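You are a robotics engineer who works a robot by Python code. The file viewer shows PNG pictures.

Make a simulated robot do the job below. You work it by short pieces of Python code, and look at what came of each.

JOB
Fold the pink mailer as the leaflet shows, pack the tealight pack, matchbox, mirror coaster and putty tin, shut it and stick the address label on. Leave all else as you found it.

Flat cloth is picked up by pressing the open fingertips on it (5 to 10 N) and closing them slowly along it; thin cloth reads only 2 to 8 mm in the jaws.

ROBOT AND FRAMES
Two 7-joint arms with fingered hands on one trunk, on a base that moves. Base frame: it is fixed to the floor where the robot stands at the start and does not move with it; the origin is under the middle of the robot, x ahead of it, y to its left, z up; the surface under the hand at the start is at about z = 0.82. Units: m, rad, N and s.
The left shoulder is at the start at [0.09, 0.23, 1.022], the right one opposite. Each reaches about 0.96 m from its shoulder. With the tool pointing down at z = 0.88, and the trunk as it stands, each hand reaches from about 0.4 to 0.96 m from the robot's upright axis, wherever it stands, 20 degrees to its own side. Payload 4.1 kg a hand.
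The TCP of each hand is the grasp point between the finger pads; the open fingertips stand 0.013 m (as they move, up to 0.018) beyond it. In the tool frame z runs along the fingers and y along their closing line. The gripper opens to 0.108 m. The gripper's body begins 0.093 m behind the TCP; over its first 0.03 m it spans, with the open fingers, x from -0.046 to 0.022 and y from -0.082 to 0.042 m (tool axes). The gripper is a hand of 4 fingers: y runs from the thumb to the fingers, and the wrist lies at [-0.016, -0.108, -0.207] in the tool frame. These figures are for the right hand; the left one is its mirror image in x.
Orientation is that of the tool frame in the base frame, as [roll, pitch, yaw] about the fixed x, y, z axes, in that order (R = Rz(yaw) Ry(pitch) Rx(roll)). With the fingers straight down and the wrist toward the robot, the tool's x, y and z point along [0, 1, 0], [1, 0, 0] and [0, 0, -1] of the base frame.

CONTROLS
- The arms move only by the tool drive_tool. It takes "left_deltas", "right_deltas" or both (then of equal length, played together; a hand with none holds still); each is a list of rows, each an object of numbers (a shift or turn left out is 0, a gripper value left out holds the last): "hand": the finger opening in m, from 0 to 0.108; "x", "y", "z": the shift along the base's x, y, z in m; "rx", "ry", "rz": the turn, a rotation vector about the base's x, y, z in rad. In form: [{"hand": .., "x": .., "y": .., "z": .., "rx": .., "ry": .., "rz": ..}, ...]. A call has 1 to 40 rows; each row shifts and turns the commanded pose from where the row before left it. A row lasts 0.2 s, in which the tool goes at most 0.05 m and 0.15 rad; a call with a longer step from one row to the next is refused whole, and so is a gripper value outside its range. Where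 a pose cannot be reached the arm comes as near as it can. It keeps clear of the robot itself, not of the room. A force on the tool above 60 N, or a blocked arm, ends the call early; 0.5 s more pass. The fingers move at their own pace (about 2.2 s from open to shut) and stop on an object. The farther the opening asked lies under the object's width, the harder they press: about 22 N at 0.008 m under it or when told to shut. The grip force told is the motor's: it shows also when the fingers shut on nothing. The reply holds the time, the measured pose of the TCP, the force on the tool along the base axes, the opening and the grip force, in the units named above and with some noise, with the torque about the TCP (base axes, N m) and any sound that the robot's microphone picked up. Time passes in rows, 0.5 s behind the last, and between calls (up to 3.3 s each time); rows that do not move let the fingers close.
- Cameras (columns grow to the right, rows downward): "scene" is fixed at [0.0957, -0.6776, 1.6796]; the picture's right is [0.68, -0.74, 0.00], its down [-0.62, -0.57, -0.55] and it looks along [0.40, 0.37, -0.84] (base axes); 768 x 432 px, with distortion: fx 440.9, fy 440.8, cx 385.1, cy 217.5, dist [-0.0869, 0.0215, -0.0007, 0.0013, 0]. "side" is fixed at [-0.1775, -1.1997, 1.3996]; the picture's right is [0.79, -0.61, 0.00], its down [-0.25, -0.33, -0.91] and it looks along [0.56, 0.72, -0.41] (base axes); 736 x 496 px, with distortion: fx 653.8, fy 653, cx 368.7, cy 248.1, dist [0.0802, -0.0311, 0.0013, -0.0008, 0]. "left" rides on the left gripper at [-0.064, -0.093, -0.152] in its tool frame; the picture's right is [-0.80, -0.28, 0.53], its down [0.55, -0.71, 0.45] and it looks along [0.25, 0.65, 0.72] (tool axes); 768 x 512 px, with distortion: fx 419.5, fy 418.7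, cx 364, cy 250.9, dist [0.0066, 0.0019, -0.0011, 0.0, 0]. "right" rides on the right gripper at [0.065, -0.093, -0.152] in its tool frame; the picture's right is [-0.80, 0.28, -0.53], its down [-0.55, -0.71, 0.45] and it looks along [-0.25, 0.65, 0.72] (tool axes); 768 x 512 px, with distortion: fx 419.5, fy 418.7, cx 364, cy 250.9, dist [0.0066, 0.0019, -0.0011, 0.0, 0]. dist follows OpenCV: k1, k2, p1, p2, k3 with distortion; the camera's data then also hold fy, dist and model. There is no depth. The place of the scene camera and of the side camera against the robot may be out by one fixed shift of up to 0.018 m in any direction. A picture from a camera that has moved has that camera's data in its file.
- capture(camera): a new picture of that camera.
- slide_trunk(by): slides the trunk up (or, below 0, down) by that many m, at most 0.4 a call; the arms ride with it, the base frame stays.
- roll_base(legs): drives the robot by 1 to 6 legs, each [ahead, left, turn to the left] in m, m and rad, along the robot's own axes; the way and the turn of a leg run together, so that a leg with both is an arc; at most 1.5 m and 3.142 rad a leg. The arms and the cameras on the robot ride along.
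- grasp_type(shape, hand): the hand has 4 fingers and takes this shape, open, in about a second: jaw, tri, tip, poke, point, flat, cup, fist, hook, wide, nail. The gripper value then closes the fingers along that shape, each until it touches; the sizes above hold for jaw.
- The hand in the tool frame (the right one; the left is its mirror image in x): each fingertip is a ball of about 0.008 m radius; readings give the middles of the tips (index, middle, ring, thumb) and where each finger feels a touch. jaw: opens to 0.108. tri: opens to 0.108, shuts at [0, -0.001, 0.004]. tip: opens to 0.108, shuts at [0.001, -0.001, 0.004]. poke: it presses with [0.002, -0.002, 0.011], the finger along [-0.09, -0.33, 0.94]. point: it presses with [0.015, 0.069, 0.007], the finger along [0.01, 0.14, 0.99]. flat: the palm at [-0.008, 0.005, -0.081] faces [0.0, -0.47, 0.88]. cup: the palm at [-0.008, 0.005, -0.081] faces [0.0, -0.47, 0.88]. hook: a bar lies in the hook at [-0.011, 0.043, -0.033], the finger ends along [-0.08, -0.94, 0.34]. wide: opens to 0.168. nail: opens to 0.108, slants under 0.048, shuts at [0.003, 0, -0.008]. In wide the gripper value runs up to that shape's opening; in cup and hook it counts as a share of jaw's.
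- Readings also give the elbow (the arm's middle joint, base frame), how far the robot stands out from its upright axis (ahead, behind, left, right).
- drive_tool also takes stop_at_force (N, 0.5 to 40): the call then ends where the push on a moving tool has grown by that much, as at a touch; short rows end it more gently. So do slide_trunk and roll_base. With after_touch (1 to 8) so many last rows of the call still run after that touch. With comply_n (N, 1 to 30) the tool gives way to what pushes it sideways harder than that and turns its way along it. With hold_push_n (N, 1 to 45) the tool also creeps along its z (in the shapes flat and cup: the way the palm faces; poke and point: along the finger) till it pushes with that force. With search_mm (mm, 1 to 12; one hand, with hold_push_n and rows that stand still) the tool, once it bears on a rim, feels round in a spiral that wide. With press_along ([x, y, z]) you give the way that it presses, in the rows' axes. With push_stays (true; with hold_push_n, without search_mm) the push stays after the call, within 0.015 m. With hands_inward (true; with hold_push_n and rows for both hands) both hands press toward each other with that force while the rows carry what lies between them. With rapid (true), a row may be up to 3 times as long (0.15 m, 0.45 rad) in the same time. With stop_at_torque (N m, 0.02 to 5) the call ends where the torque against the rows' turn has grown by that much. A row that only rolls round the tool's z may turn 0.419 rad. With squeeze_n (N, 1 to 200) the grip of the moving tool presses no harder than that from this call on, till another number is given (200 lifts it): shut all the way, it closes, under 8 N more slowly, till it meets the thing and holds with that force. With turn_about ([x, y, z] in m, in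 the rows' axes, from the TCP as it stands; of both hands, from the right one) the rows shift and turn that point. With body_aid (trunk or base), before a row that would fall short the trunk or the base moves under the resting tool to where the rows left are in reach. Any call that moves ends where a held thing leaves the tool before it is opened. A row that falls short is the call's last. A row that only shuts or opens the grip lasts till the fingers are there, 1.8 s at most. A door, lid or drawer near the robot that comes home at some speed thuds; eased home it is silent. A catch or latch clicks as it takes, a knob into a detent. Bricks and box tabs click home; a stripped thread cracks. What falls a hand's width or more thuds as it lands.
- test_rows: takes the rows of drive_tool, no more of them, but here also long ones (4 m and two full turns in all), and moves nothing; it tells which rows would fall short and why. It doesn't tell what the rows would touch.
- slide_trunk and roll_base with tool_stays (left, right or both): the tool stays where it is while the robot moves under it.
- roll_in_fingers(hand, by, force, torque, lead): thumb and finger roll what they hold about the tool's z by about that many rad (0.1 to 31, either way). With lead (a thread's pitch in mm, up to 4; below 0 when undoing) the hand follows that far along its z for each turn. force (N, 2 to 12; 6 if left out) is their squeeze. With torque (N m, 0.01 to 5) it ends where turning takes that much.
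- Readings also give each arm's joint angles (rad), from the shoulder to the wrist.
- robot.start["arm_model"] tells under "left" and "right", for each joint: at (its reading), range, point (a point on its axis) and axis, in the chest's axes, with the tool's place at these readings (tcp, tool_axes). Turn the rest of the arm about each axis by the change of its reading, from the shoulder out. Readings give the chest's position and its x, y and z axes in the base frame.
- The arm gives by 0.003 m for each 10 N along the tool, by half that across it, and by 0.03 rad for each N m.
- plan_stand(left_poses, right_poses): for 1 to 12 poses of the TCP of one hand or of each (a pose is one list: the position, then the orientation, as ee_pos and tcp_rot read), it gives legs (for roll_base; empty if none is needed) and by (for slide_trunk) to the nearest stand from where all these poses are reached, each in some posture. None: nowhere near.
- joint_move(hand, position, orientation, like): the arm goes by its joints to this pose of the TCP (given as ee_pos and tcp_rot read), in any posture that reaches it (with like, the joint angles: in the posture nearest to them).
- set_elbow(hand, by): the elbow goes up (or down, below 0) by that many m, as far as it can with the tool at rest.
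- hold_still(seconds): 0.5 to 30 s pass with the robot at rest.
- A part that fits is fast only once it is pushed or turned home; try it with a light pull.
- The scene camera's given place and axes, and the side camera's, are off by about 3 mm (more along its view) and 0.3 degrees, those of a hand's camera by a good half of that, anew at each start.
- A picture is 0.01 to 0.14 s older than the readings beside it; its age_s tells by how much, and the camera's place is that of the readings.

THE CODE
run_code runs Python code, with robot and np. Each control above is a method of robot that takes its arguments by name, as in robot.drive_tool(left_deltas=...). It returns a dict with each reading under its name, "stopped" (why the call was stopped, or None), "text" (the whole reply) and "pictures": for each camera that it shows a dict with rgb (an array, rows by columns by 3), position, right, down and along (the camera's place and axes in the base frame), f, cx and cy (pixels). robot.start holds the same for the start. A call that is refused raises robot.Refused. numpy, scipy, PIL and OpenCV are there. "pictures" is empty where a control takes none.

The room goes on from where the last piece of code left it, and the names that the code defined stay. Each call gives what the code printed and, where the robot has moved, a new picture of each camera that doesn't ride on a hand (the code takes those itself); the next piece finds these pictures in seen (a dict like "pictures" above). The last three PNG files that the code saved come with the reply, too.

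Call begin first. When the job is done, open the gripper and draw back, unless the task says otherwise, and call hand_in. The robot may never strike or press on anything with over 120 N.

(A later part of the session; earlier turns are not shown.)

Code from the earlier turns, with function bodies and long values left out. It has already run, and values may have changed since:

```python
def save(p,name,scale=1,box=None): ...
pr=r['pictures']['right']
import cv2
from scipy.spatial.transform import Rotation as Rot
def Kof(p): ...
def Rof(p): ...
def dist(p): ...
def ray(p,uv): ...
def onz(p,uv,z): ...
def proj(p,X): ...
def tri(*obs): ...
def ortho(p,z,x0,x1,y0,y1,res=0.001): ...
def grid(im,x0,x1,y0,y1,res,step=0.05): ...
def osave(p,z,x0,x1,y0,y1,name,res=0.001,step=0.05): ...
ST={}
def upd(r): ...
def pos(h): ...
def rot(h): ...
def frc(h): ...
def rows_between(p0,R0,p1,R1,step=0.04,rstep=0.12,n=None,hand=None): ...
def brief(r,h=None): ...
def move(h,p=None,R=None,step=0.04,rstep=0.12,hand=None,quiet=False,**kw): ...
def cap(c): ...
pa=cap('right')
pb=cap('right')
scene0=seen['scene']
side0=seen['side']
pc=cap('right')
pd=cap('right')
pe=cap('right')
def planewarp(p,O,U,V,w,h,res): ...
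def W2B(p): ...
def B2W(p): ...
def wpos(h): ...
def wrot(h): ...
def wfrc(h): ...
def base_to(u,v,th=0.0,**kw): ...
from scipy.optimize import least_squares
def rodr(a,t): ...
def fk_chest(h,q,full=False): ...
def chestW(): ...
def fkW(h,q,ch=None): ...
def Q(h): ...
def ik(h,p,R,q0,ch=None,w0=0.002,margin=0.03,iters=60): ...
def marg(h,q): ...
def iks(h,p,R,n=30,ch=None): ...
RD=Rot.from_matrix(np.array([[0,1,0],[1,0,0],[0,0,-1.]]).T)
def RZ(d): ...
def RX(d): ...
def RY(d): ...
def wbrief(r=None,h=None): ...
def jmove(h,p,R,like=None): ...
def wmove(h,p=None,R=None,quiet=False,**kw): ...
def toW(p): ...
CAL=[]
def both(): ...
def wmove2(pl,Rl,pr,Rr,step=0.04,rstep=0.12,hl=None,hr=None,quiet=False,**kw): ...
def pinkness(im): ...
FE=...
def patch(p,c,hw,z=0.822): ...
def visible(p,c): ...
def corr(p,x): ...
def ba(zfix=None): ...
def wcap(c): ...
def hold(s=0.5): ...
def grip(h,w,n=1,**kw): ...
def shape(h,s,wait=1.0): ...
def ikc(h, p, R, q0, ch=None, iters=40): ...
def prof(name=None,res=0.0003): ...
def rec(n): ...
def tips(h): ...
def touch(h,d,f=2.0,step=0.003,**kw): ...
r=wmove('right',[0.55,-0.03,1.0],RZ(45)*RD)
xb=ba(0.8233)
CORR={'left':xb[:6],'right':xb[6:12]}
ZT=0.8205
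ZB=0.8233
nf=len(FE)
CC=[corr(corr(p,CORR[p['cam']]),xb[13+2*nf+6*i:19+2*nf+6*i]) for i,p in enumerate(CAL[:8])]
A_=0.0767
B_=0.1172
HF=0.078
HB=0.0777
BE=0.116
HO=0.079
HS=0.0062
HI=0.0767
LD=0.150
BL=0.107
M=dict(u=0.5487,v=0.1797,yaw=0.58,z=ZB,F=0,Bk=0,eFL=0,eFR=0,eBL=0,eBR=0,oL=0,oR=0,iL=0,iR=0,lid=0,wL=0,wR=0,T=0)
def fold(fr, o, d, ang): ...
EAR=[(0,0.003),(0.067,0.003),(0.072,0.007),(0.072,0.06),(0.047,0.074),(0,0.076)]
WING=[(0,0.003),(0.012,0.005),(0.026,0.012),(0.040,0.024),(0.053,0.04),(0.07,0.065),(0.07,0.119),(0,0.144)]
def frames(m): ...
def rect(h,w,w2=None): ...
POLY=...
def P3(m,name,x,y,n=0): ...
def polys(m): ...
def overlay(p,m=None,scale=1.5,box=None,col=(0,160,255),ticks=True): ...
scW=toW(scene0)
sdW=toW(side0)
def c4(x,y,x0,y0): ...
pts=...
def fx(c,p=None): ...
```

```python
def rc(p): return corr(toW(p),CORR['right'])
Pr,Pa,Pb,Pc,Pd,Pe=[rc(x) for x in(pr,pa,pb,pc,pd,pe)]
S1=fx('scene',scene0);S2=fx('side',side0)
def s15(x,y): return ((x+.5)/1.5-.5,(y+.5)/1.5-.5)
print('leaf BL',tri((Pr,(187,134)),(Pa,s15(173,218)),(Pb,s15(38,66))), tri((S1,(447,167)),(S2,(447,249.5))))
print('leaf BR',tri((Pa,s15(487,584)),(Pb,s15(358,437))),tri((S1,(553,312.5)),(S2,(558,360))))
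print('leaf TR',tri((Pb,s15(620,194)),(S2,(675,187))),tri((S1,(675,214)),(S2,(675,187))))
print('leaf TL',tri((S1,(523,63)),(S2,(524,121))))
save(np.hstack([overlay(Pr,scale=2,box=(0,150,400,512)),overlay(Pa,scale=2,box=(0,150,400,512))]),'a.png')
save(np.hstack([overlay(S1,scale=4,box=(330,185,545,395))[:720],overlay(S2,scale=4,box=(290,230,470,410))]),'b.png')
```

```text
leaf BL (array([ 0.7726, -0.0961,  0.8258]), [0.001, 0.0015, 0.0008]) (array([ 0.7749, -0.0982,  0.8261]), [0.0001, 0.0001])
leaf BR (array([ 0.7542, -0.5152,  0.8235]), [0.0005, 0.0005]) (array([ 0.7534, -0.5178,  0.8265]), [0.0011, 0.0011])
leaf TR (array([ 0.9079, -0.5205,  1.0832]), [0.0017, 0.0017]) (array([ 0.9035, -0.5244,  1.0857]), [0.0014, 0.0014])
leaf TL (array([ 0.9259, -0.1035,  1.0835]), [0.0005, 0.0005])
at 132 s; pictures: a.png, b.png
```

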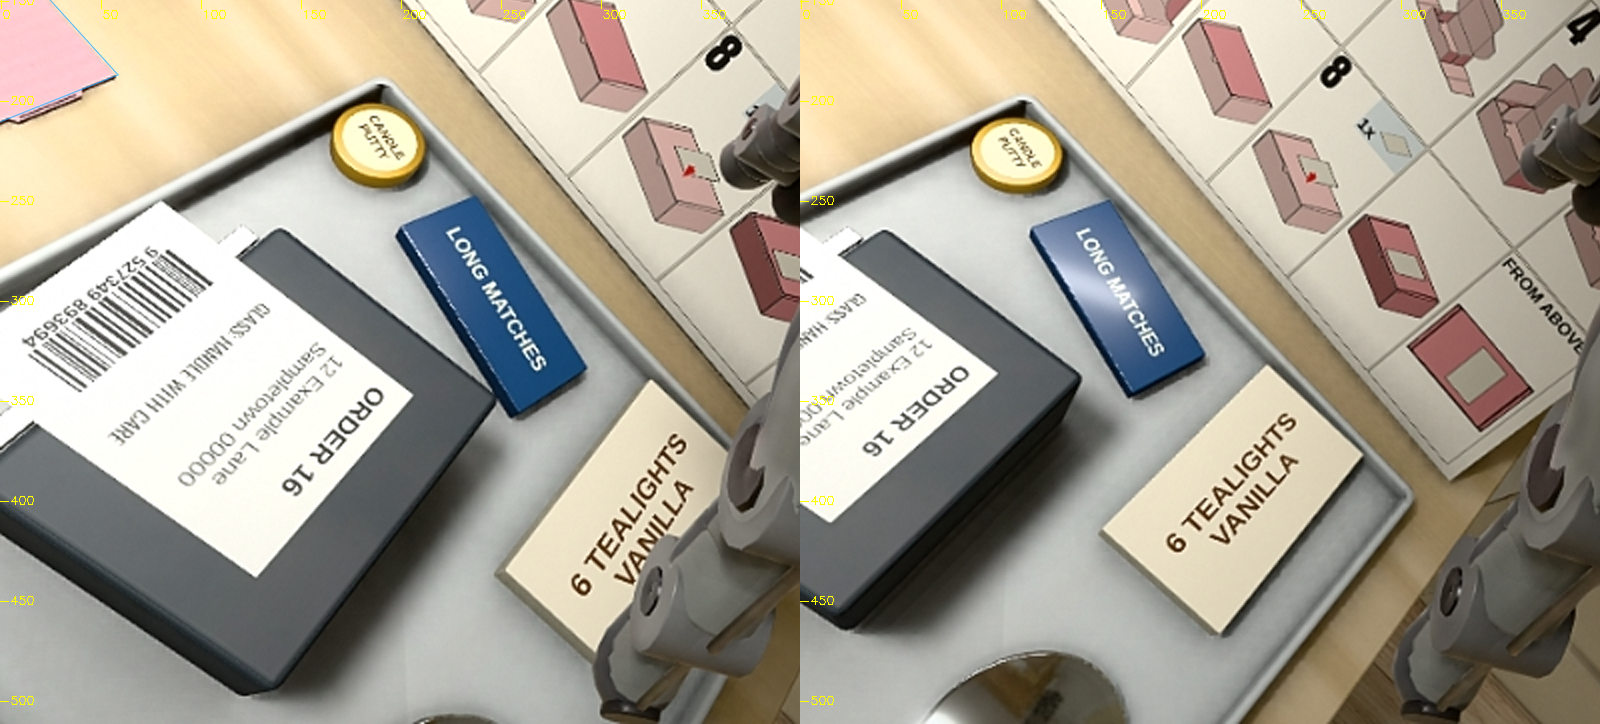

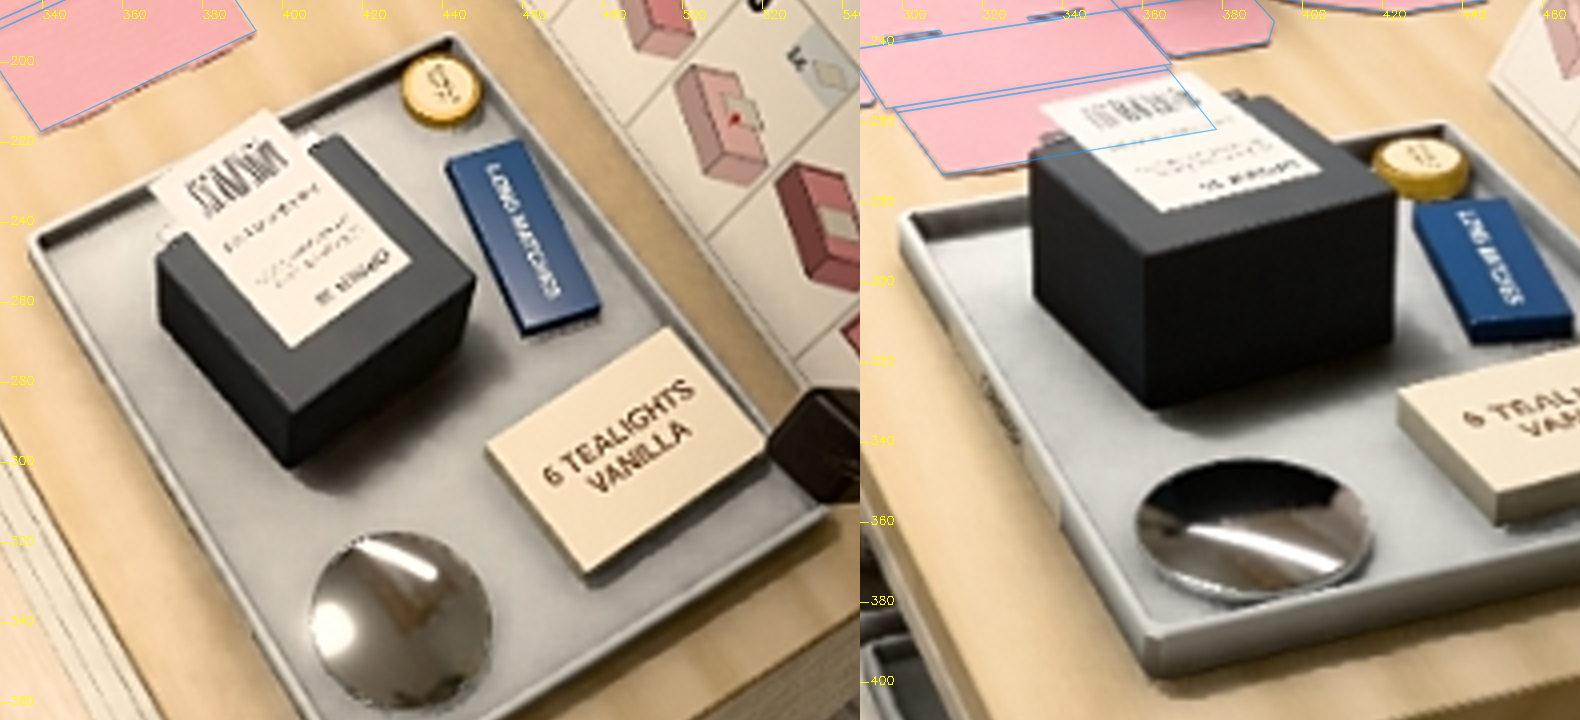

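```python
def k(x,y,s,x0,y0): return ((x+.5)/s-.5+x0,(y+.5)/s-.5+y0)
oPr=lambda x,y:(Pr,k(x,y,2,0,150)); oPa=lambda x,y:(Pa,k(x-800,y,2,0,150)); o1=lambda x,y:(S1,k(x,y,4,330,185)); o2=lambda x,y:(S2,k(x-860,y,4,290,230))
for n,o in [('lab far free',[oPr(162,201),o1(263,109),o2(1183,73)]),('lab near free',[o1(148,181),o2(1040,105)]),('lab far end',[oPr(413,395),oPa(997,377),o1(412,262),o2(1321,172)]),('lab near end',[oPr(257,577),oPa(831,522),o1(292,348),o2(1161,211)]),
 ('disp far left',[oPr(283,229),oPa(884,230),o1(338,135)]),('disp far right',[oPr(497,400),oPa(1081,379),o1(475,279),o2(1396,192)]),('disp near right',[o1(292,415),o2(1145,254)]),('disp near left',[o1(157,255),o2(1030,160)]),
 ('match 1',[oPr(400,227),oPa(1033,227),o1(448,159),o2(1416,203)]),('match 2',[oPr(472,197),oPa(1110,201),o1(521,141),o2(1508,198)]),('match 3',[oPr(586,369),oPa(1205,355),o1(600,307),o2(1572,317)]),('match 4',[oPr(517,411),oPa(1132,392),o1(526,331),o2(1471,322)]),
 ('tea 1',[oPr(651,380),oPa(1268,366),o1(668,327)]),('tea 2',[oPr(501,568),oPa(1103,530),o1(489,446),o2(1398,391)]),('tea 3',[oPa(1224,632),o1(588,572),o2(1497,492)]),
 ('tin',[oPr(380,140),oPa(1018,151),o1(441,87),o2(1422,157)]),('tray far left',[oPr(378,80),oPa(1024,86),o1(452,33),o2(1446,122)]),('tray near left',[o1(30,238),o2(901,215)]),('mirror',[o1(401,620),o2(1253,527)])]:
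    print(n,*tri(*o))
```

```text
lab far free [ 0.5713 -0.1929  0.9027] [0.0014, 0.0013, 0.0003]
lab near free [ 0.4986 -0.2036  0.9031] [0.0013, 0.0013]
lab far end [ 0.5901 -0.3062  0.9017] [0.0017, 0.0009, 0.0015, 0.0016]
lab near end [ 0.5152 -0.3173  0.9022] [0.0011, 0.0004, 0.0022, 0.0015]
disp far left [ 0.5999 -0.2213  0.8938] [0.0009, 0.0006, 0.0009]
disp far right [ 0.614  -0.329   0.8991] [0.0009, 0.0005, 0.002, 0.0017]
disp near right [ 0.4968 -0.3493  0.903 ] [0.0014, 0.0014]
disp near left [ 0.4835 -0.2395  0.8955] [0.0007, 0.0007]
match 1 [ 0.6673 -0.2355  0.8385] [0.002, 0.0005, 0.0016, 0.0026]
match 2 [ 0.7102 -0.2441  0.837 ] [0.0028, 0.0008, 0.002, 0.0028]
match 3 [ 0.688  -0.3513  0.8369] [0.0012, 0.0009, 0.0022, 0.0016]
match 4 [ 0.6451 -0.3424  0.8375] [0.0019, 0.0005, 0.0028, 0.0019]
tea 1 [ 0.711  -0.3801  0.8374] [0.0006, 0.001, 0.0011]
tea 2 [ 0.5903 -0.3874  0.8406] [0.0029, 0.0009, 0.0025, 0.0025]
tea 3 [ 0.5953 -0.4682  0.8436] [0.0013, 0.0022, 0.0009]
tin [ 0.6907 -0.1927  0.8385] [0.0013, 0.0002, 0.002, 0.0019]
tray far left [ 0.7177 -0.1618  0.8381] [0.0032, 0.0039, 0.0032, 0.0023]
tray near left [ 0.4417 -0.1708  0.8427] [0.0007, 0.0007]
mirror [ 0.5066 -0.4416  0.8319] [0.0017, 0.0017]
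at 132 s; pictures: none, as the robot has not moved
```

```python
# ---- hand model (right hand, mm) ----
MCP=[(11,31,-90),(-10,35,-90),(-30,33,-88),(10,-38,-108)]
CURL=[[(-10,32,-33),(-10,3,-35),(-10,-5,-54)],[(-28,28,-38),(-27,-2,-42),(-27,-8,-62)]]
HS_={'jaw':{0.108:[[(10,48,-36),(9.5,55,-10),(9,61,4)],[(-10,58,-42),(-10,62,-12),(-10,62,4)],[(-29,62,-45),(-28,63,-15),(-28,62,0)],[(2,-52,-55),(-4,-60,-19),(-7,-61,2)]],
            0.05:[[(10,33,-34),(9,33,-8),(9,33,4)],[(-10,46,-37),(-10,40,-10),(-10,33,4)],[(-28,46,-38),(-27,40,-13),(-27,33,0)],[(4,-45,-52),(0,-40,-17),(-3,-33,3)]],
            0.0:[[(10,15,-34),(9,9,-8),(9,8,4)],[(-10,33,-33),(-10,17,-10),(-10,8,4)],[(-28,33,-36),(-27,17,-13),(-27,8,0)],[(5,-35,-50),(3,-19,-17),(1,-9,3)]]},
     'tip':{0.108:[[(5,48,-36),(2,55,-10),(0,61,3)]]+CURL+[[(2,-52,-55),(-4,-60,-19),(-7,-61,2)]],
            0.03:[[(5,36,-34),(2,30,-8),(0,23,4)]]+CURL+[[(4,-42,-52),(1,-33,-17),(-1,-23,3)]],
            0.0:[[(5,18,-34),(3,11,-8),(2,7,4)]]+CURL+[[(5,-35,-50),(3,-19,-17),(0,-8,3)]]},
     'nail':{0.108:[[(5,48,-36),(2,55,-10),(0,61,3)]]+CURL+[[(2,-52,-55),(-4,-60,-19),(-7,-61,2)]],
            0.04:[[(5,53,-42),(2,42,-17),(1,27,-7)]]+CURL+[[(4,-46,-55),(1,-53,-20),(-1,-28,-9)]],
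            0.0:[[(5,38,-35),(3,22,-14),(3,7,-8)]]+CURL+[[(5,-36,-52),(3,-33,-18),(2,-7,-9)]]},
     'poke':{0:[[(6,15,-34),(4,5,-9),(2,0,3)]]+CURL+[[(8,-52,-53),(7,-27,-27),(6,-4,-44)]]},
     'point':{0:[[(13,54,-40),(14,63,-12),(15.5,68,0.7)]]+CURL+[[(12,-25,-52),(12,6,-27),(11.6,35.5,-29)]]},
     'flat':{0:[[(12,72,-53),(12,92,-36),(13,104,-26)],[(-12,78,-55),(-12,100,-34),(-13,114,-21)],[(-33,72,-53),(-34,92,-36),(-35,104,-26)],[(12,0,-65),(13,33,-42),(13,53,-31)]]},
     'wide':{0.168:[[(9,73,-57),(8,88,-33),(8,90,-19)],[(-10,82,-65),(-10,93,-37),(-10,92,-19)],[(-28,82,-66),(-28,92,-39),(-28,91,-23)],[(2,-53,-57),(-5,-72,-27),(-9,-90,-16)]],
            0.108:[[(10,48,-36),(9.5,55,-10),(9,61,4)],[(-10,58,-42),(-10,62,-12),(-10,62,4)],[(-29,62,-45),(-28,63,-15),(-28,62,0)],[(2,-52,-55),(-4,-60,-19),(-7,-61,2)]]}}
def handmodel(h,sh=None,w=None):
    sh=sh or ST[h+'_shape'];w=ST[h+'_grip_width'] if w is None else w
    T=HS_.get(sh,HS_['poke']);ks=sorted(T);arr=np.array([T[k_] for k_ in ks],float)
    J=arr[0] if len(ks)==1 else np.apply_along_axis(lambda a:np.interp(w,ks,a),0,arr)
    S=[];N=[]
    for f,nm in enumerate(('idx','mid','ring','thumb')):
        ch=np.vstack([MCP[f],J[f]]);rr=[10,9,8.5,8] if f<3 else [18,13,10,8]
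        for i in range(3):
            n=int(np.linalg.norm(ch[i+1]-ch[i])/8)+1
            for t in np.arange(n)/n: S.append([*(ch[i]+t*(ch[i+1]-ch[i])),rr[i]+t*(rr[i+1]-rr[i])]);N.append(nm+str(i))
        S.append([*ch[3],8]);N.append(nm+'TIP')
    for x in(-30,-12,5):
        for t in np.linspace(0,1,6): S.append([x,20-70*t,-97-33*t,17]);N.append('palm')
    S+=[[-16,-60,-160,36],[-16,-80,-180,42]];N+=['flange']*2
    S+=[[65,-93,-152,18],[68,-104,-165,24],[45,-100,-175,14]];N+=['cam']*3
    S=np.array(S)*1e-3
    if h=='left':S[:,0]*=-1
    return S,N
def spheres(h,p,R,q=None,sh=None,w=None):
    S,N=handmodel(h,sh,w);P=p+S[:,:3]@R.as_matrix().T;r=S[:,3];N=list(N)
    if q is not None:
        pts=fkW(h,q)[2];E=[];
        for a,b,rad,nm in((pts[2],pts[3],0.068,'upper'),(pts[3],pts[4],0.06,'elbow'),(pts[4],pts[5],0.048,'fore'),(pts[5],pts[6],0.055,'wrist')):
            for t in np.linspace(0,1,7):E.append([*(a+t*(b-a)),rad]);N.append(nm)
        E=np.array(E);P=np.vstack([P,E[:,:3]]);r=np.r_[r,E[:,3]]
    return P,r,N
def dbox(P,lo,hi):
    d=np.maximum(np.array(lo)-P,P-np.array(hi));return np.linalg.norm(np.maximum(d,0),axis=1)+np.minimum(d.max(1),0)
def dpoly(P,fr,poly):
    O,X,Y,N=fr;L=(P-O)@np.array([X,Y,N]).T;c=np.array(poly,'f4')*1000
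    d2=np.array([max(0,-cv2.pointPolygonTest(c,(float(a*1000),float(b*1000)),True))/1000 for a,b in L[:,:2]])
    return np.hypot(d2,np.maximum(0,np.abs(L[:,2]+0.0013)-0.0013))
_lb=np.array([0.773,-0.096,0.823]);_lx=np.array([0.754,-0.516,0.823])-_lb;_ly=np.array([0.926,-0.103,1.085])-_lb
_LX=_lx/np.linalg.norm(_lx);_LY=_ly-(_ly@_LX)*_LX;_LY/=np.linalg.norm(_LY);LEAF=((_lb,_LX,_LY,np.cross(_LX,_LY)),[(0,0),(0.422,0),(0.422,0.304),(0,0.304)])
def envd(P):
    return {'leaflet':dpoly(P,*LEAF),'wall':0.98-P[:,0],'disp':dbox(P,(0.48,-0.352,0.8),(0.616,-0.19,0.905)),'tray':dbox(P,(0.43,-0.495,0.8),(0.725,-0.158,0.843)),'table':dbox(P,(0.381,-0.57,0),(1.0,0.451,ZT))}
def interp(p0,R0,wps,step=0.02,rstep=0.1):
    out=[]
    for wp in wps:
        p1=p0 if wp[0] is None else np.array(wp[0],float);R1=R0 if wp[1] is None else wp[1]
        st=wp[2] if len(wp)>2 else step
        rv=(R1*R0.inv()).as_rotvec();n=max(1,int(np.ceil(np.linalg.norm(p1-p0)/st-1e-6)),int(np.ceil(np.linalg.norm(rv)/rstep)))
        for i in range(1,n+1): out.append((p0+(p1-p0)*i/n,Rot.from_rotvec(rv*i/n)*R0))
        p0,R0=p1,R1
    return out
def check(h,poses,sh=None,w=None,m=None,ms=None,other=True,q=None,th=0.03,ignore=()):
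    q=Q(h) if q is None else q;best={};o='left' if h=='right' else 'right'
    if other is True: Po,ro,No=spheres(o,wpos(o),wrot(o),Q(o))
    elif other: Po,ro,No=other
    mm=9
    for i,(p,R) in enumerate(poses):
        q,e=ik(h,p,R,q,margin=0.0)
        if e>2e-3: print('  IK FAIL at',i,p.round(3),round(e,3),q.round(2));break
        mm=min(mm,marg(h,q))
        P,r,N=spheres(h,p,R,q,sh,w);D={k_:v-r for k_,v in envd(P).items()}
        if other: D['other']=(np.linalg.norm(P[:,None]-Po[None],axis=2)-ro[None]).min(1)-r
        mi=ms[i] if ms else (m or M);fr=frames(mi)
        for k_ in POLY:
            if k_ not in ignore: D[k_]=dpoly(P,fr[k_],POLY[k_])-r
        for k_,v in D.items():
            j=int(np.argmin(v))
            if v[j]<best.get(k_,(9,))[0]:best[k_]=(v[j],N[j],i)
    print('  chk',h,'n',len(poses),'jm %.2f'%mm,' '.join('%s:%d(%s@%d)'%(k_,round(v[0]*1e3),v[1],v[2]) for k_,v in sorted(best.items(),key=lambda t:t[1][0]) if v[0]<th or (k_ in('leaflet','wall','other','disp') and v[0]<0.06)))
    return q,best
def torows(p0,R0,poses,hand=None):
    rows=[]
    for i,(p,R) in enumerate(poses):
        d=W2B(p-p0);rv=W2B((R*R0.inv()).as_rotvec());p0,R0=p,R
        row=dict(zip(('x','y','z','rx','ry','rz'),[float(x) for x in(*d,*rv)]))
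        if hand is not None: row['hand']=float(hand[i] if np.ndim(hand) else hand)
        rows.append(row)
    return rows
def run(h,poses,hand=None,p0=None,R0=None,quiet=False,**kw):
    rows=torows(wpos(h) if p0 is None else p0,wrot(h) if R0 is None else R0,poses,hand)
    while rows:
        r=upd(robot.drive_tool(**{h+'_deltas':rows[:40]},**kw));rows=rows[40:]
        if r['stopped']:break
    if not quiet:wbrief(r,h)
    return r
def plan(h,*wps,step=0.03,rstep=0.12): return interp(wpos(h),wrot(h),wps,step,rstep)
def go(h,*wps,step=0.03,rstep=0.12,hand=None,safe=0.01,ignore=(),**kw):
    ps=plan(h,*wps,step=step,rstep=rstep);q,b=check(h,ps,w=hand,ignore=ignore)
    bad=[k_ for k_ in('leaflet','wall','disp','other') if b[k_][0]<safe]
    if bad: raise Exception('too close '+str(bad))
    return run(h,ps,hand=hand,**kw)
def rel(h,d,n=None,step=0.005,hand=None,quiet=False,**kw):
    d=np.array(d,float);n=n or max(1,int(np.ceil(np.linalg.norm(d)/step)));p0=wpos(h);R0=wrot(h)
    return run(h,[(p0+d*(i+1)/n,R0) for i in range(n)],hand=hand,quiet=quiet,**kw)
def press(h,f=10,n=8,stay=True):
    r=upd(robot.drive_tool(**{h+'_deltas':[{}]*n},hold_push_n=f,press_along=[0,0,-1],push_stays=stay));wbrief(r,h);return r
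def upd(r):
    for h in('left','right'):
        if h+'_ee_pos' in r: ST[h+'_touch']=None
    for k_,v in r.items():
        if k_ not in('pictures','text','arm_model'): ST[k_]=v
    return r
r=go('left',([0.55,0.22,0.86],None),([0.595,0.23,0.85],RZ(-90)*RD))
r=touch('left',[0,0,-0.025]);r=press('left',10);print(r['text'][-600:]);print(tips('left')[0])
```

```text
chk left n 3 jm 0.78 base:16(idxTIP@2) table:18(idxTIP@2)
L p [0.5921 0.2295 0.8498] y [-0. -1. -0.] z [ 0.  0. -1.] F [ 0.4 -0.4 -1.3] w 0.0 gf 0.1 q [ 1.05  0.59 -1.01  1.57  1.52 -1.09 -0.58]
L p [0.5945 0.2296 0.8349] y [-0. -1.  0.] z [ 0.01 -0.   -1.  ] F [-0.5 -2.7  9.9] w 0.0 gf 0.0 q [ 1.03  0.57 -1.02  1.53  1.51 -1.08 -0.61]
  >> left_touch: [[-0.0056, 0.0025, 0.0107], -, -, -]
inger_force: 0.1
right_shape: poke
right_fingertips: [[0.0022, -0.0006, 0.0031], [-0.0103, -0.0039, -0.0507], [-0.0259, -0.0079, -0.0591], [0.0053, -0.0028, -0.0439]]
right_joint angles: [1.051, 1.349, -1.009, 2.15, 1.379, -0.911, 0.312]
right_elbow: [0.1122, -0.4049, 1.2115]
left joints allow a turn about the tool's z of: [1.571, -2.618]
trunk travel left (down, up): [-0.7, 0.24]
robot x, y, heading: [0.011, 0.2199, -0.302]
stands out: [0.717, 0.289, 0.438, 0.64]
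chest position: [0.0145, 0.2203, 1.1917]
chest axes: [[0.9544, -0.2984, -0.0031], [0.2984, 0.9544, 0.0013], [0.0026, -0.0022, 1.0]]
[0.5912 0.2305 0.8326]
at 137 s; pictures: scene, side
```

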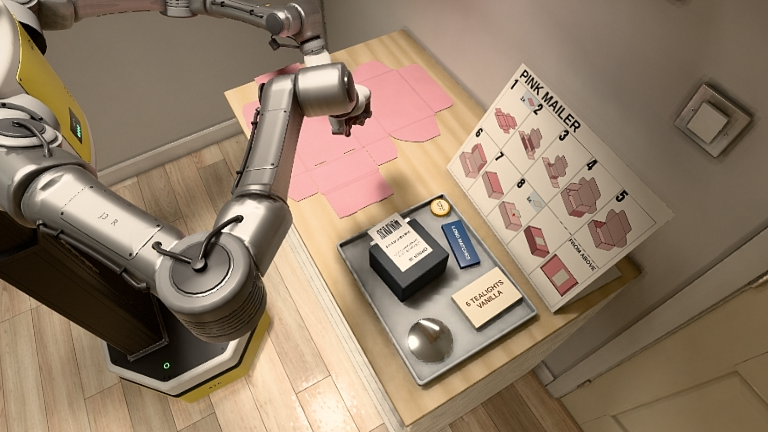

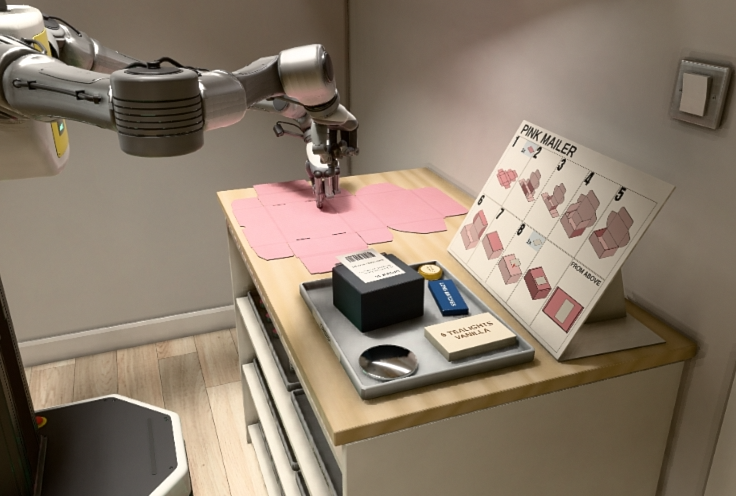

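```python
shape('right','nail',0.5);grip('right',0.044);hold(1.0)
print(ST['right_fingertips'])
def tcp_for(h,f,P,R,off=None):
    return np.array(P,float)-R.apply(np.array(ST[h+'_fingertips'][f]) if off is None else off)
R1=RY(-10)*RD
r=go('right',([0.46,0.08,0.95],RZ(15)*R1),(tcp_for('right',3,[0.381,0.135,0.85],R1),R1))
r=touch('right',[0,0,-0.025],f=2,step=0.002);wbrief(r,'right');print(tips('right'),ST['right_fingertips'])
a=wcap('left');b=wcap('right')
save(np.hstack([overlay(a,scale=1),overlay(b,scale=1)]),'a.png')
```

```text
[[0.0008, 0.0299, -0.0078], [-0.01, -0.0039, -0.0503], [-0.027, -0.008, -0.0604], [-0.0013, -0.0311, -0.0083]]
  chk right n 11 jm 0.00 table:22(thumbTIP@10) F:22(thumbTIP@10)
R p [0.4124 0.134  0.8467] y [ 0.99 -0.    0.17] z [ 0.17  0.   -0.99] F [0.2 0.5 0. ] w 0.0449 gf 0.0 q [ 0.32  0.42 -1.01  2.35 -0.27 -1.78  1.09]
  >> left_touch: [[-0.0049, 0.007, 0.0131], -, -, -]
R p [0.4145 0.1357 0.8257] y [ 0.99 -0.    0.17] z [ 0.17  0.   -0.99] F [-0.1  0.4  0.1] w 0.0448 gf 0.0 q [ 0.29  0.42 -1.03  2.3  -0.3  -1.72  1.1 ]
STOPPED stopped in row 13 (right hand): the force on the tool changed by as much as was asked; the commanded pose now lies on the row's line, as far along as the tool got
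  >> left_touch: [[-0.007, -0.0039, 0.0098], -, -, -]
[[0.4426 0.1365 0.8385]
 [0.4021 0.1255 0.8746]
 [0.3963 0.1085 0.8838]
 [0.3835 0.1342 0.8297]] [[0.0008, 0.0299, -0.0078], [-0.01, -0.0039, -0.0503], [-0.027, -0.008, -0.0604], [-0.0015, -0.0298, -0.0092]]
at 148 s; pictures: scene, side, a.png
```

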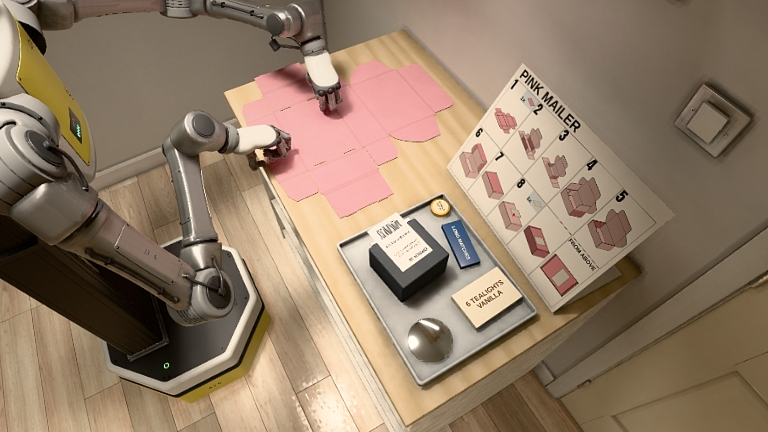

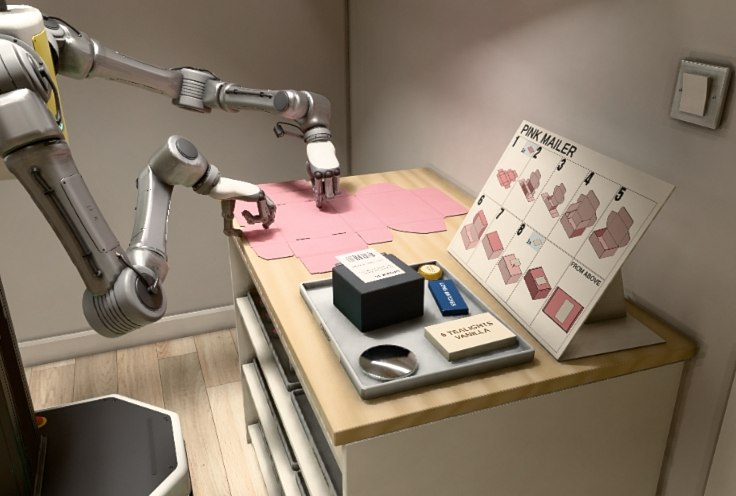

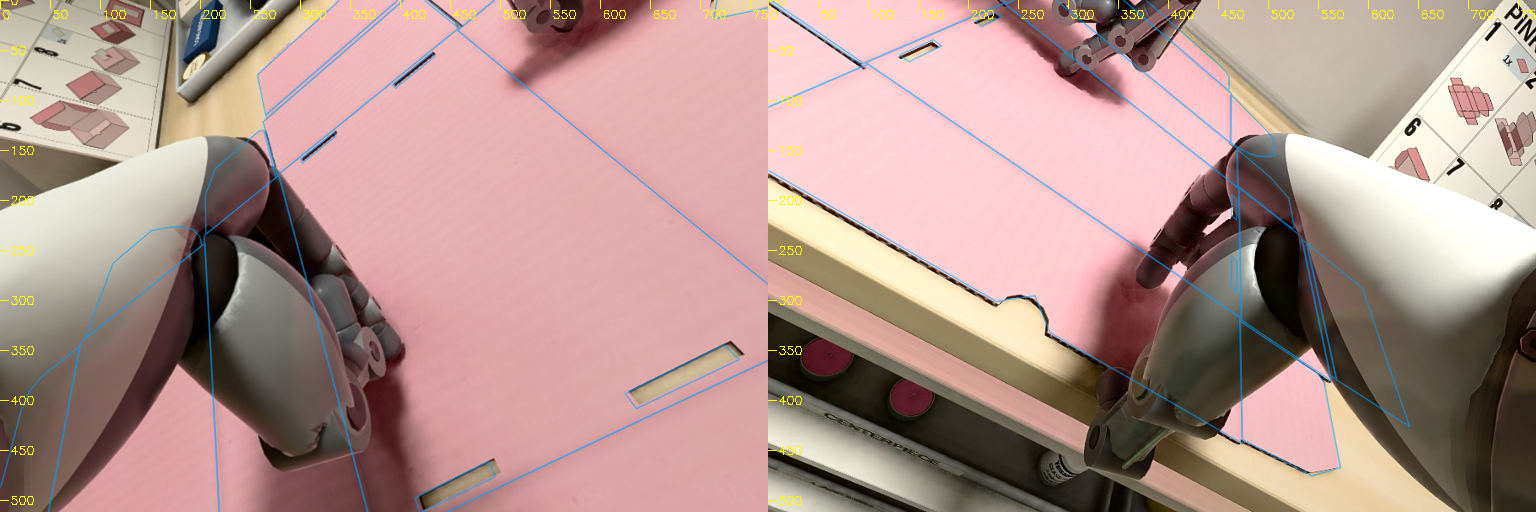

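```python
def tstr(h):
    t=ST.get(h+'_touch');return t
for i in range(5):
    r=rel('right',[0.0025,0,0],n=2,hold_push_n=2.5,press_along=[0,0,-1],quiet=True);hold(0.5)
    print(i,tips('right')[3],wfrc('right').round(1),'L',wfrc('left').round(1),tips('left')[0],ST['right_fingertips'][3],tstr('right'))
    if wfrc('right')[0]<-5: break
b=wcap('right');save(overlay(b,scale=3,box=(150,230,480,512)),'a.png')
```

```text
0 [0.3841 0.1348 0.829 ] [-1.4 -0.9  3.7] L [ 2.2 -4.6  8.8] [0.5919 0.2347 0.8314] [-0.0011, -0.0305, -0.0082] [None, None, None, [0.0032, -0.0277, 0.001]]
1 [0.3875 0.1353 0.8277] [-0.7 -0.1  1.8] L [-0.3 -4.4  9.2] [0.59   0.2371 0.8325] [-0.0011, -0.0305, -0.0082] [None, None, None, [0.0035, -0.0272, 0.0]]
2 [0.3885 0.1336 0.8287] [-1.  -0.8  2.3] L [ 1.  -3.4 10.4] [0.5905 0.2369 0.8316] [-0.0023, -0.0312, -0.0097] [None, None, None, [0.002, -0.0272, -0.0002]]
3 [0.3887 0.134  0.8293] [-5.2 -1.   3.2] L [ 1.5 -1.6  5.9] [0.592  0.2391 0.8321] [-0.0011, -0.0319, -0.0092] [None, None, None, [-0.0031, -0.0282, 0.0001]]
at 154 s; pictures: scene, side, a.png
```

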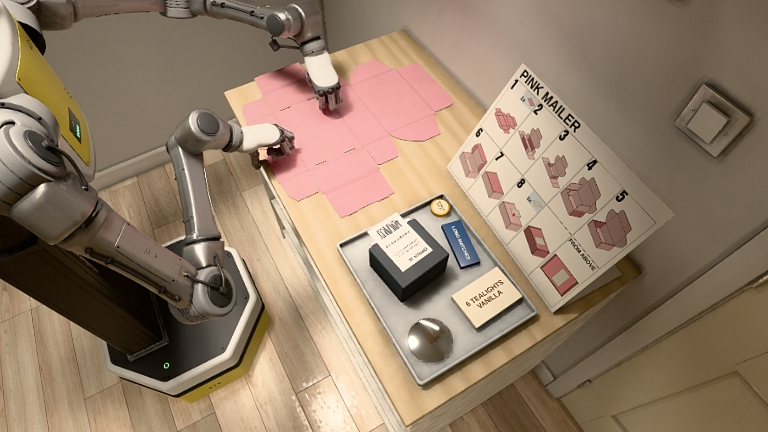

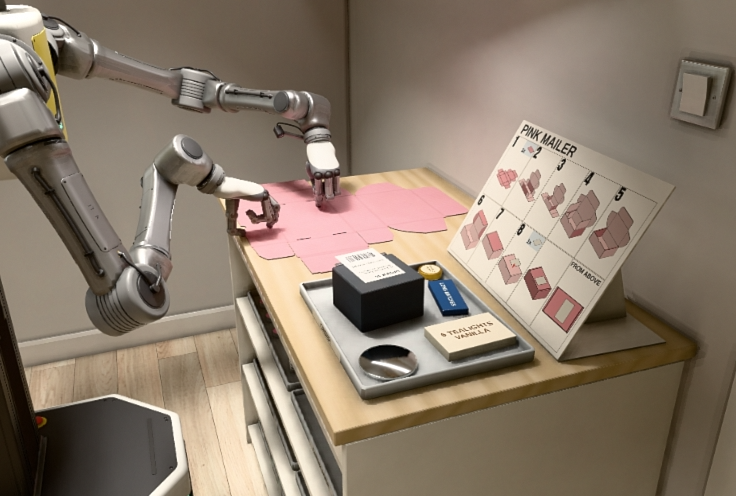

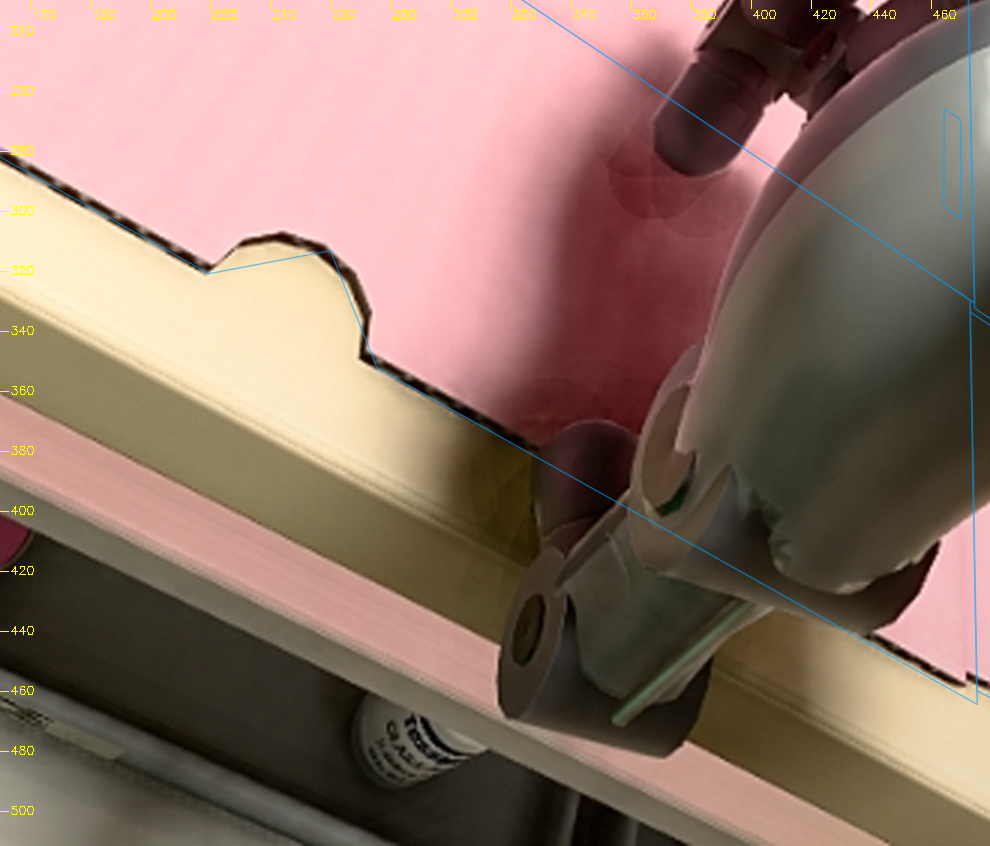

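```python
print(ST['left_fingertips'][0],wpos('left'))
for d in([0,0,0.004],[0.0004,0,0.004],[0.0006,0,0.004]):
    r=rel('right',d,n=2,quiet=True);hold(0.5)
    print(tips('right')[3],wfrc('right').round(1),'L',wfrc('left').round(1),tips('left')[0],ST['right_fingertips'][3],tstr('right'))
b=wcap('right');save(overlay(b,scale=1.5),'a.png')
```

```text
[-0.004, -0.0088, -0.0009] [0.5961 0.2303 0.8312]
[0.3916 0.135  0.8325] [-4.6 -1.  -1.5] L [ 3.5 -0.5  8.6] [0.5918 0.2388 0.8328] [-0.0006, -0.031, -0.0093] [None, None, None, [-0.0069, -0.0259, -0.0014]]
[0.3911 0.1356 0.8366] [-3.7 -1.5 -1.2] L [ 2.6 -1.7 11.3] [0.5918 0.2389 0.8328] [-0.0004, -0.03, -0.0088] [None, None, None, [-0.0071, -0.0253, -0.0003]]
[0.394  0.1354 0.8399] [-0.4 -0.3 -0.4] L [ 2.4 -1.2 10.8] [0.5917 0.2389 0.8327] [-0.0006, -0.0298, -0.0086] None
at 158 s; pictures: scene, side, a.png
```

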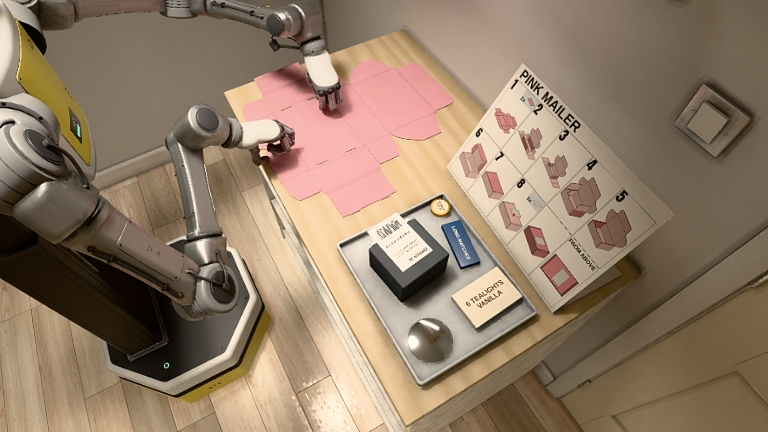

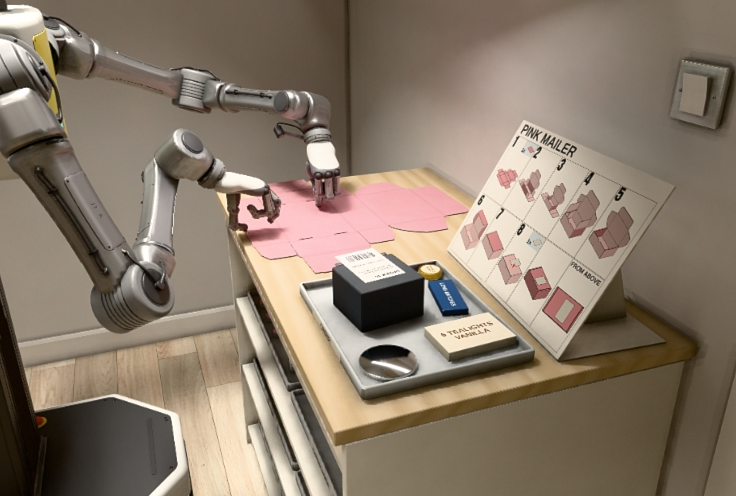

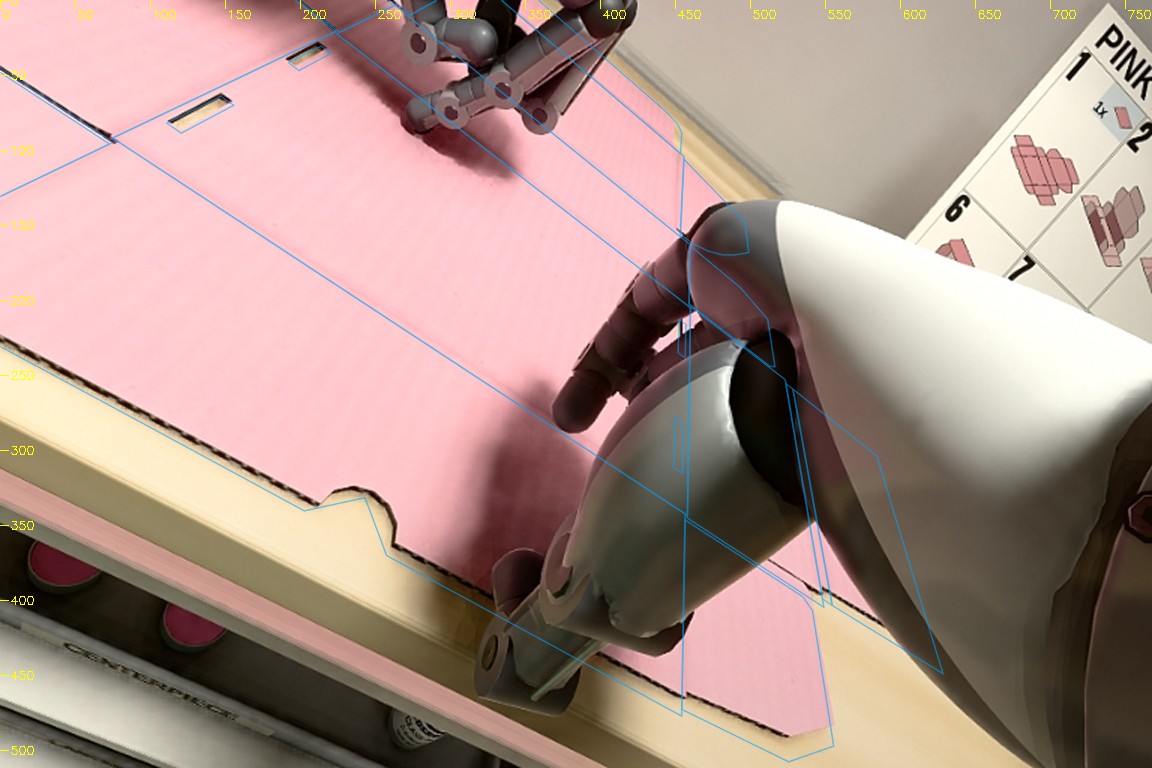

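```python
r=rel('right',[-0.01,0,0.04],step=0.02,quiet=True)
r=rel('left',[0,0,0.06],step=0.02,quiet=True)
shape('left','jaw',0.3);grip('left',0.09)
r=go('right',([0.42,0.02,0.98],RZ(15)*RD))
from scipy.optimize import minimize
from scipy.ndimage import map_coordinates,gaussian_filter
def pinkness(im):
    f=im.astype('f4')+1;s=f.sum(2)
    return np.clip(((f[...,2]-f[...,1])/s+0.035)/0.035,0,1)*np.clip(((f[...,0]-f[...,1])/s-0.025)/0.02,0,1)*np.clip((s-120)/150,0,1)
def edgepts():
    out={}
    for k_,v in POLY.items():
        v=np.array(v,float);c=v.mean(0);L=[]
        for i in range(len(v)):
            a,b=v[i],v[(i+1)%len(v)];l=np.linalg.norm(b-a)
            if l<0.008: continue
            t=(b-a)/l;n=np.array([t[1],-t[0]]);n*=np.sign(n@((a+b)/2-c))
            for s in np.arange(0.003,l-0.002,0.005): L.append([*(a+s*t),*n])
        out[k_]=np.array(L)
    L=[]
    for sa in(1,-1):
        for sb in(1,-1):
            for da in np.linspace(-.013,.013,6):
                for s in(1,-1):L.append([sa*0.0405+da,sb*0.1115+s*0.0025,0,-s])
            for s in(1,-1):
                for k2 in(-.001,0,.001):L.append([sa*0.0405+s*0.0155,sb*0.1115+k2,-s,0])
    out['base']=np.array(L)
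    return out
EP=edgepts()
def fproj(p,P):
    c=(P-p['position'])@Rof(p).T;z=np.maximum(c[:,2],1e-3)
    x=c[:,0]/z;y=c[:,1]/z;r2=x*x+y*y;k1,k2,p1,p2,k3=dist(p);f=1+k1*r2+k2*r2**2
    uv=np.stack([p['f']*(x*f+2*p1*x*y+p2*(r2+2*x*x))+p['cx'],p['fy']*(y*f+p1*(r2+2*y*y)+2*p2*x*y)+p['cy']],1)
    uv[(c[:,2]<0.02)|(r2>2)]=-100
    return uv
def autofit(pics,free,m=None,panels=None,sig=(5,2.5,1.0),upd_=True):
    m=dict(m or M);sc={'u':0.002,'v':0.002,'z':0.002,'yaw':1.0};S=np.array([sc.get(k_,2.5) for k_ in free]);x0=np.array([m[k_] for k_ in free],float)
    pk=[pinkness(p['rgb']) for p in pics];panels=panels or list(EP);x=np.zeros(len(free))
    for sg in sig:
        G=[gaussian_filter(a,sg*(1 if 'cam' in p else 0.6)) for a,p in zip(pk,pics)]
        def f(x):
            mm=dict(m);mm.update(zip(free,x0+x*S));fr=frames(mm)
            P=np.vstack([fr[k_][0]+EP[k_][:,:1]*fr[k_][1]+EP[k_][:,1:2]*fr[k_][2] for k_ in panels]);D=np.vstack([EP[k_][:,2:3]*fr[k_][1]+EP[k_][:,3:4]*fr[k_][2] for k_ in panels])
            T=np.vstack([-EP[k_][:,3:4]*fr[k_][1]+EP[k_][:,2:3]*fr[k_][2] for k_ in panels]);tot=0
            for p,g in zip(pics,G):
                a=fproj(p,P);t=fproj(p,P+0.001*T)-a;d=fproj(p,P+0.001*D)-a
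                n=np.stack([t[:,1],-t[:,0]],1);n/=np.linalg.norm(n,axis=1)[:,None]+1e-9;n*=np.sign((n*d).sum(1))[:,None]*sg*(1 if 'cam' in p else 0.6)
                ok=(a[:,0]>3)&(a[:,1]>3)&(a[:,0]<g.shape[1]-4)&(a[:,1]<g.shape[0]-4)
                vi=map_coordinates(g,(a-n)[ok].T[::-1],order=1,mode='nearest');vo=map_coordinates(g,(a+n)[ok].T[::-1],order=1,mode='nearest')
                tot+=(np.maximum(vi-vo,0)**2).sum()*(1 if 'cam' in p else 0.6)
            return -tot
        s=minimize(f,x,method='Nelder-Mead',options=dict(initial_simplex=np.vstack([x,x+np.eye(len(x))*sg*0.5]),xatol=0.05,fatol=0.05,maxfev=150*len(x)));x=s.x
    m.update(zip(free,[float(v) for v in x0+x*S]));print('fit',{k_:round(m[k_],4 if k_ in'uvz' else 1) for k_ in free},'score',round(-s.fun,1))
    if upd_: M.update(m)
    return m
def look(fixed=True):
    global PL,PRt,PS,PD
    PL=wcap('left');PRt=wcap('right')
    if fixed: PS=wcap('scene');PD=wcap('side')
    return [PL,PRt,PS,PD] if fixed else [PL,PRt]
def show(name='a.png',m=None,fixed=True):
    top=np.hstack([overlay(PL,m,1),overlay(PRt,m,1)])
    if fixed:
        bot=np.hstack([overlay(PS,m,3,(200,0,456,230)),overlay(PD,m,3,(190,70,446,300))]);top=np.vstack([top,bot])
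    save(top,name)
P=look();autofit(P,['u','v','yaw']);show()
```

```text
Traceback (most recent call last):
  File "code27", line 4, in <module>
    shape('left','jaw',0.3);grip('left',0.09)
    ~~~~~^^^^^^^^^^^^^^^^^^
  File "code13", line 14, in shape
    if wait: r=hold(wait)
               ~~~~^^^^^^
  File "code13", line 9, in hold
    def hold(s=0.5): return upd(robot.hold_still(seconds=s))
                                ~~~~~~~~~~~~~~~~^^^^^^^^^^^
Refused: 0.3 is not a number from 0.5 to 30
at 161 s; pictures: scene, side
```

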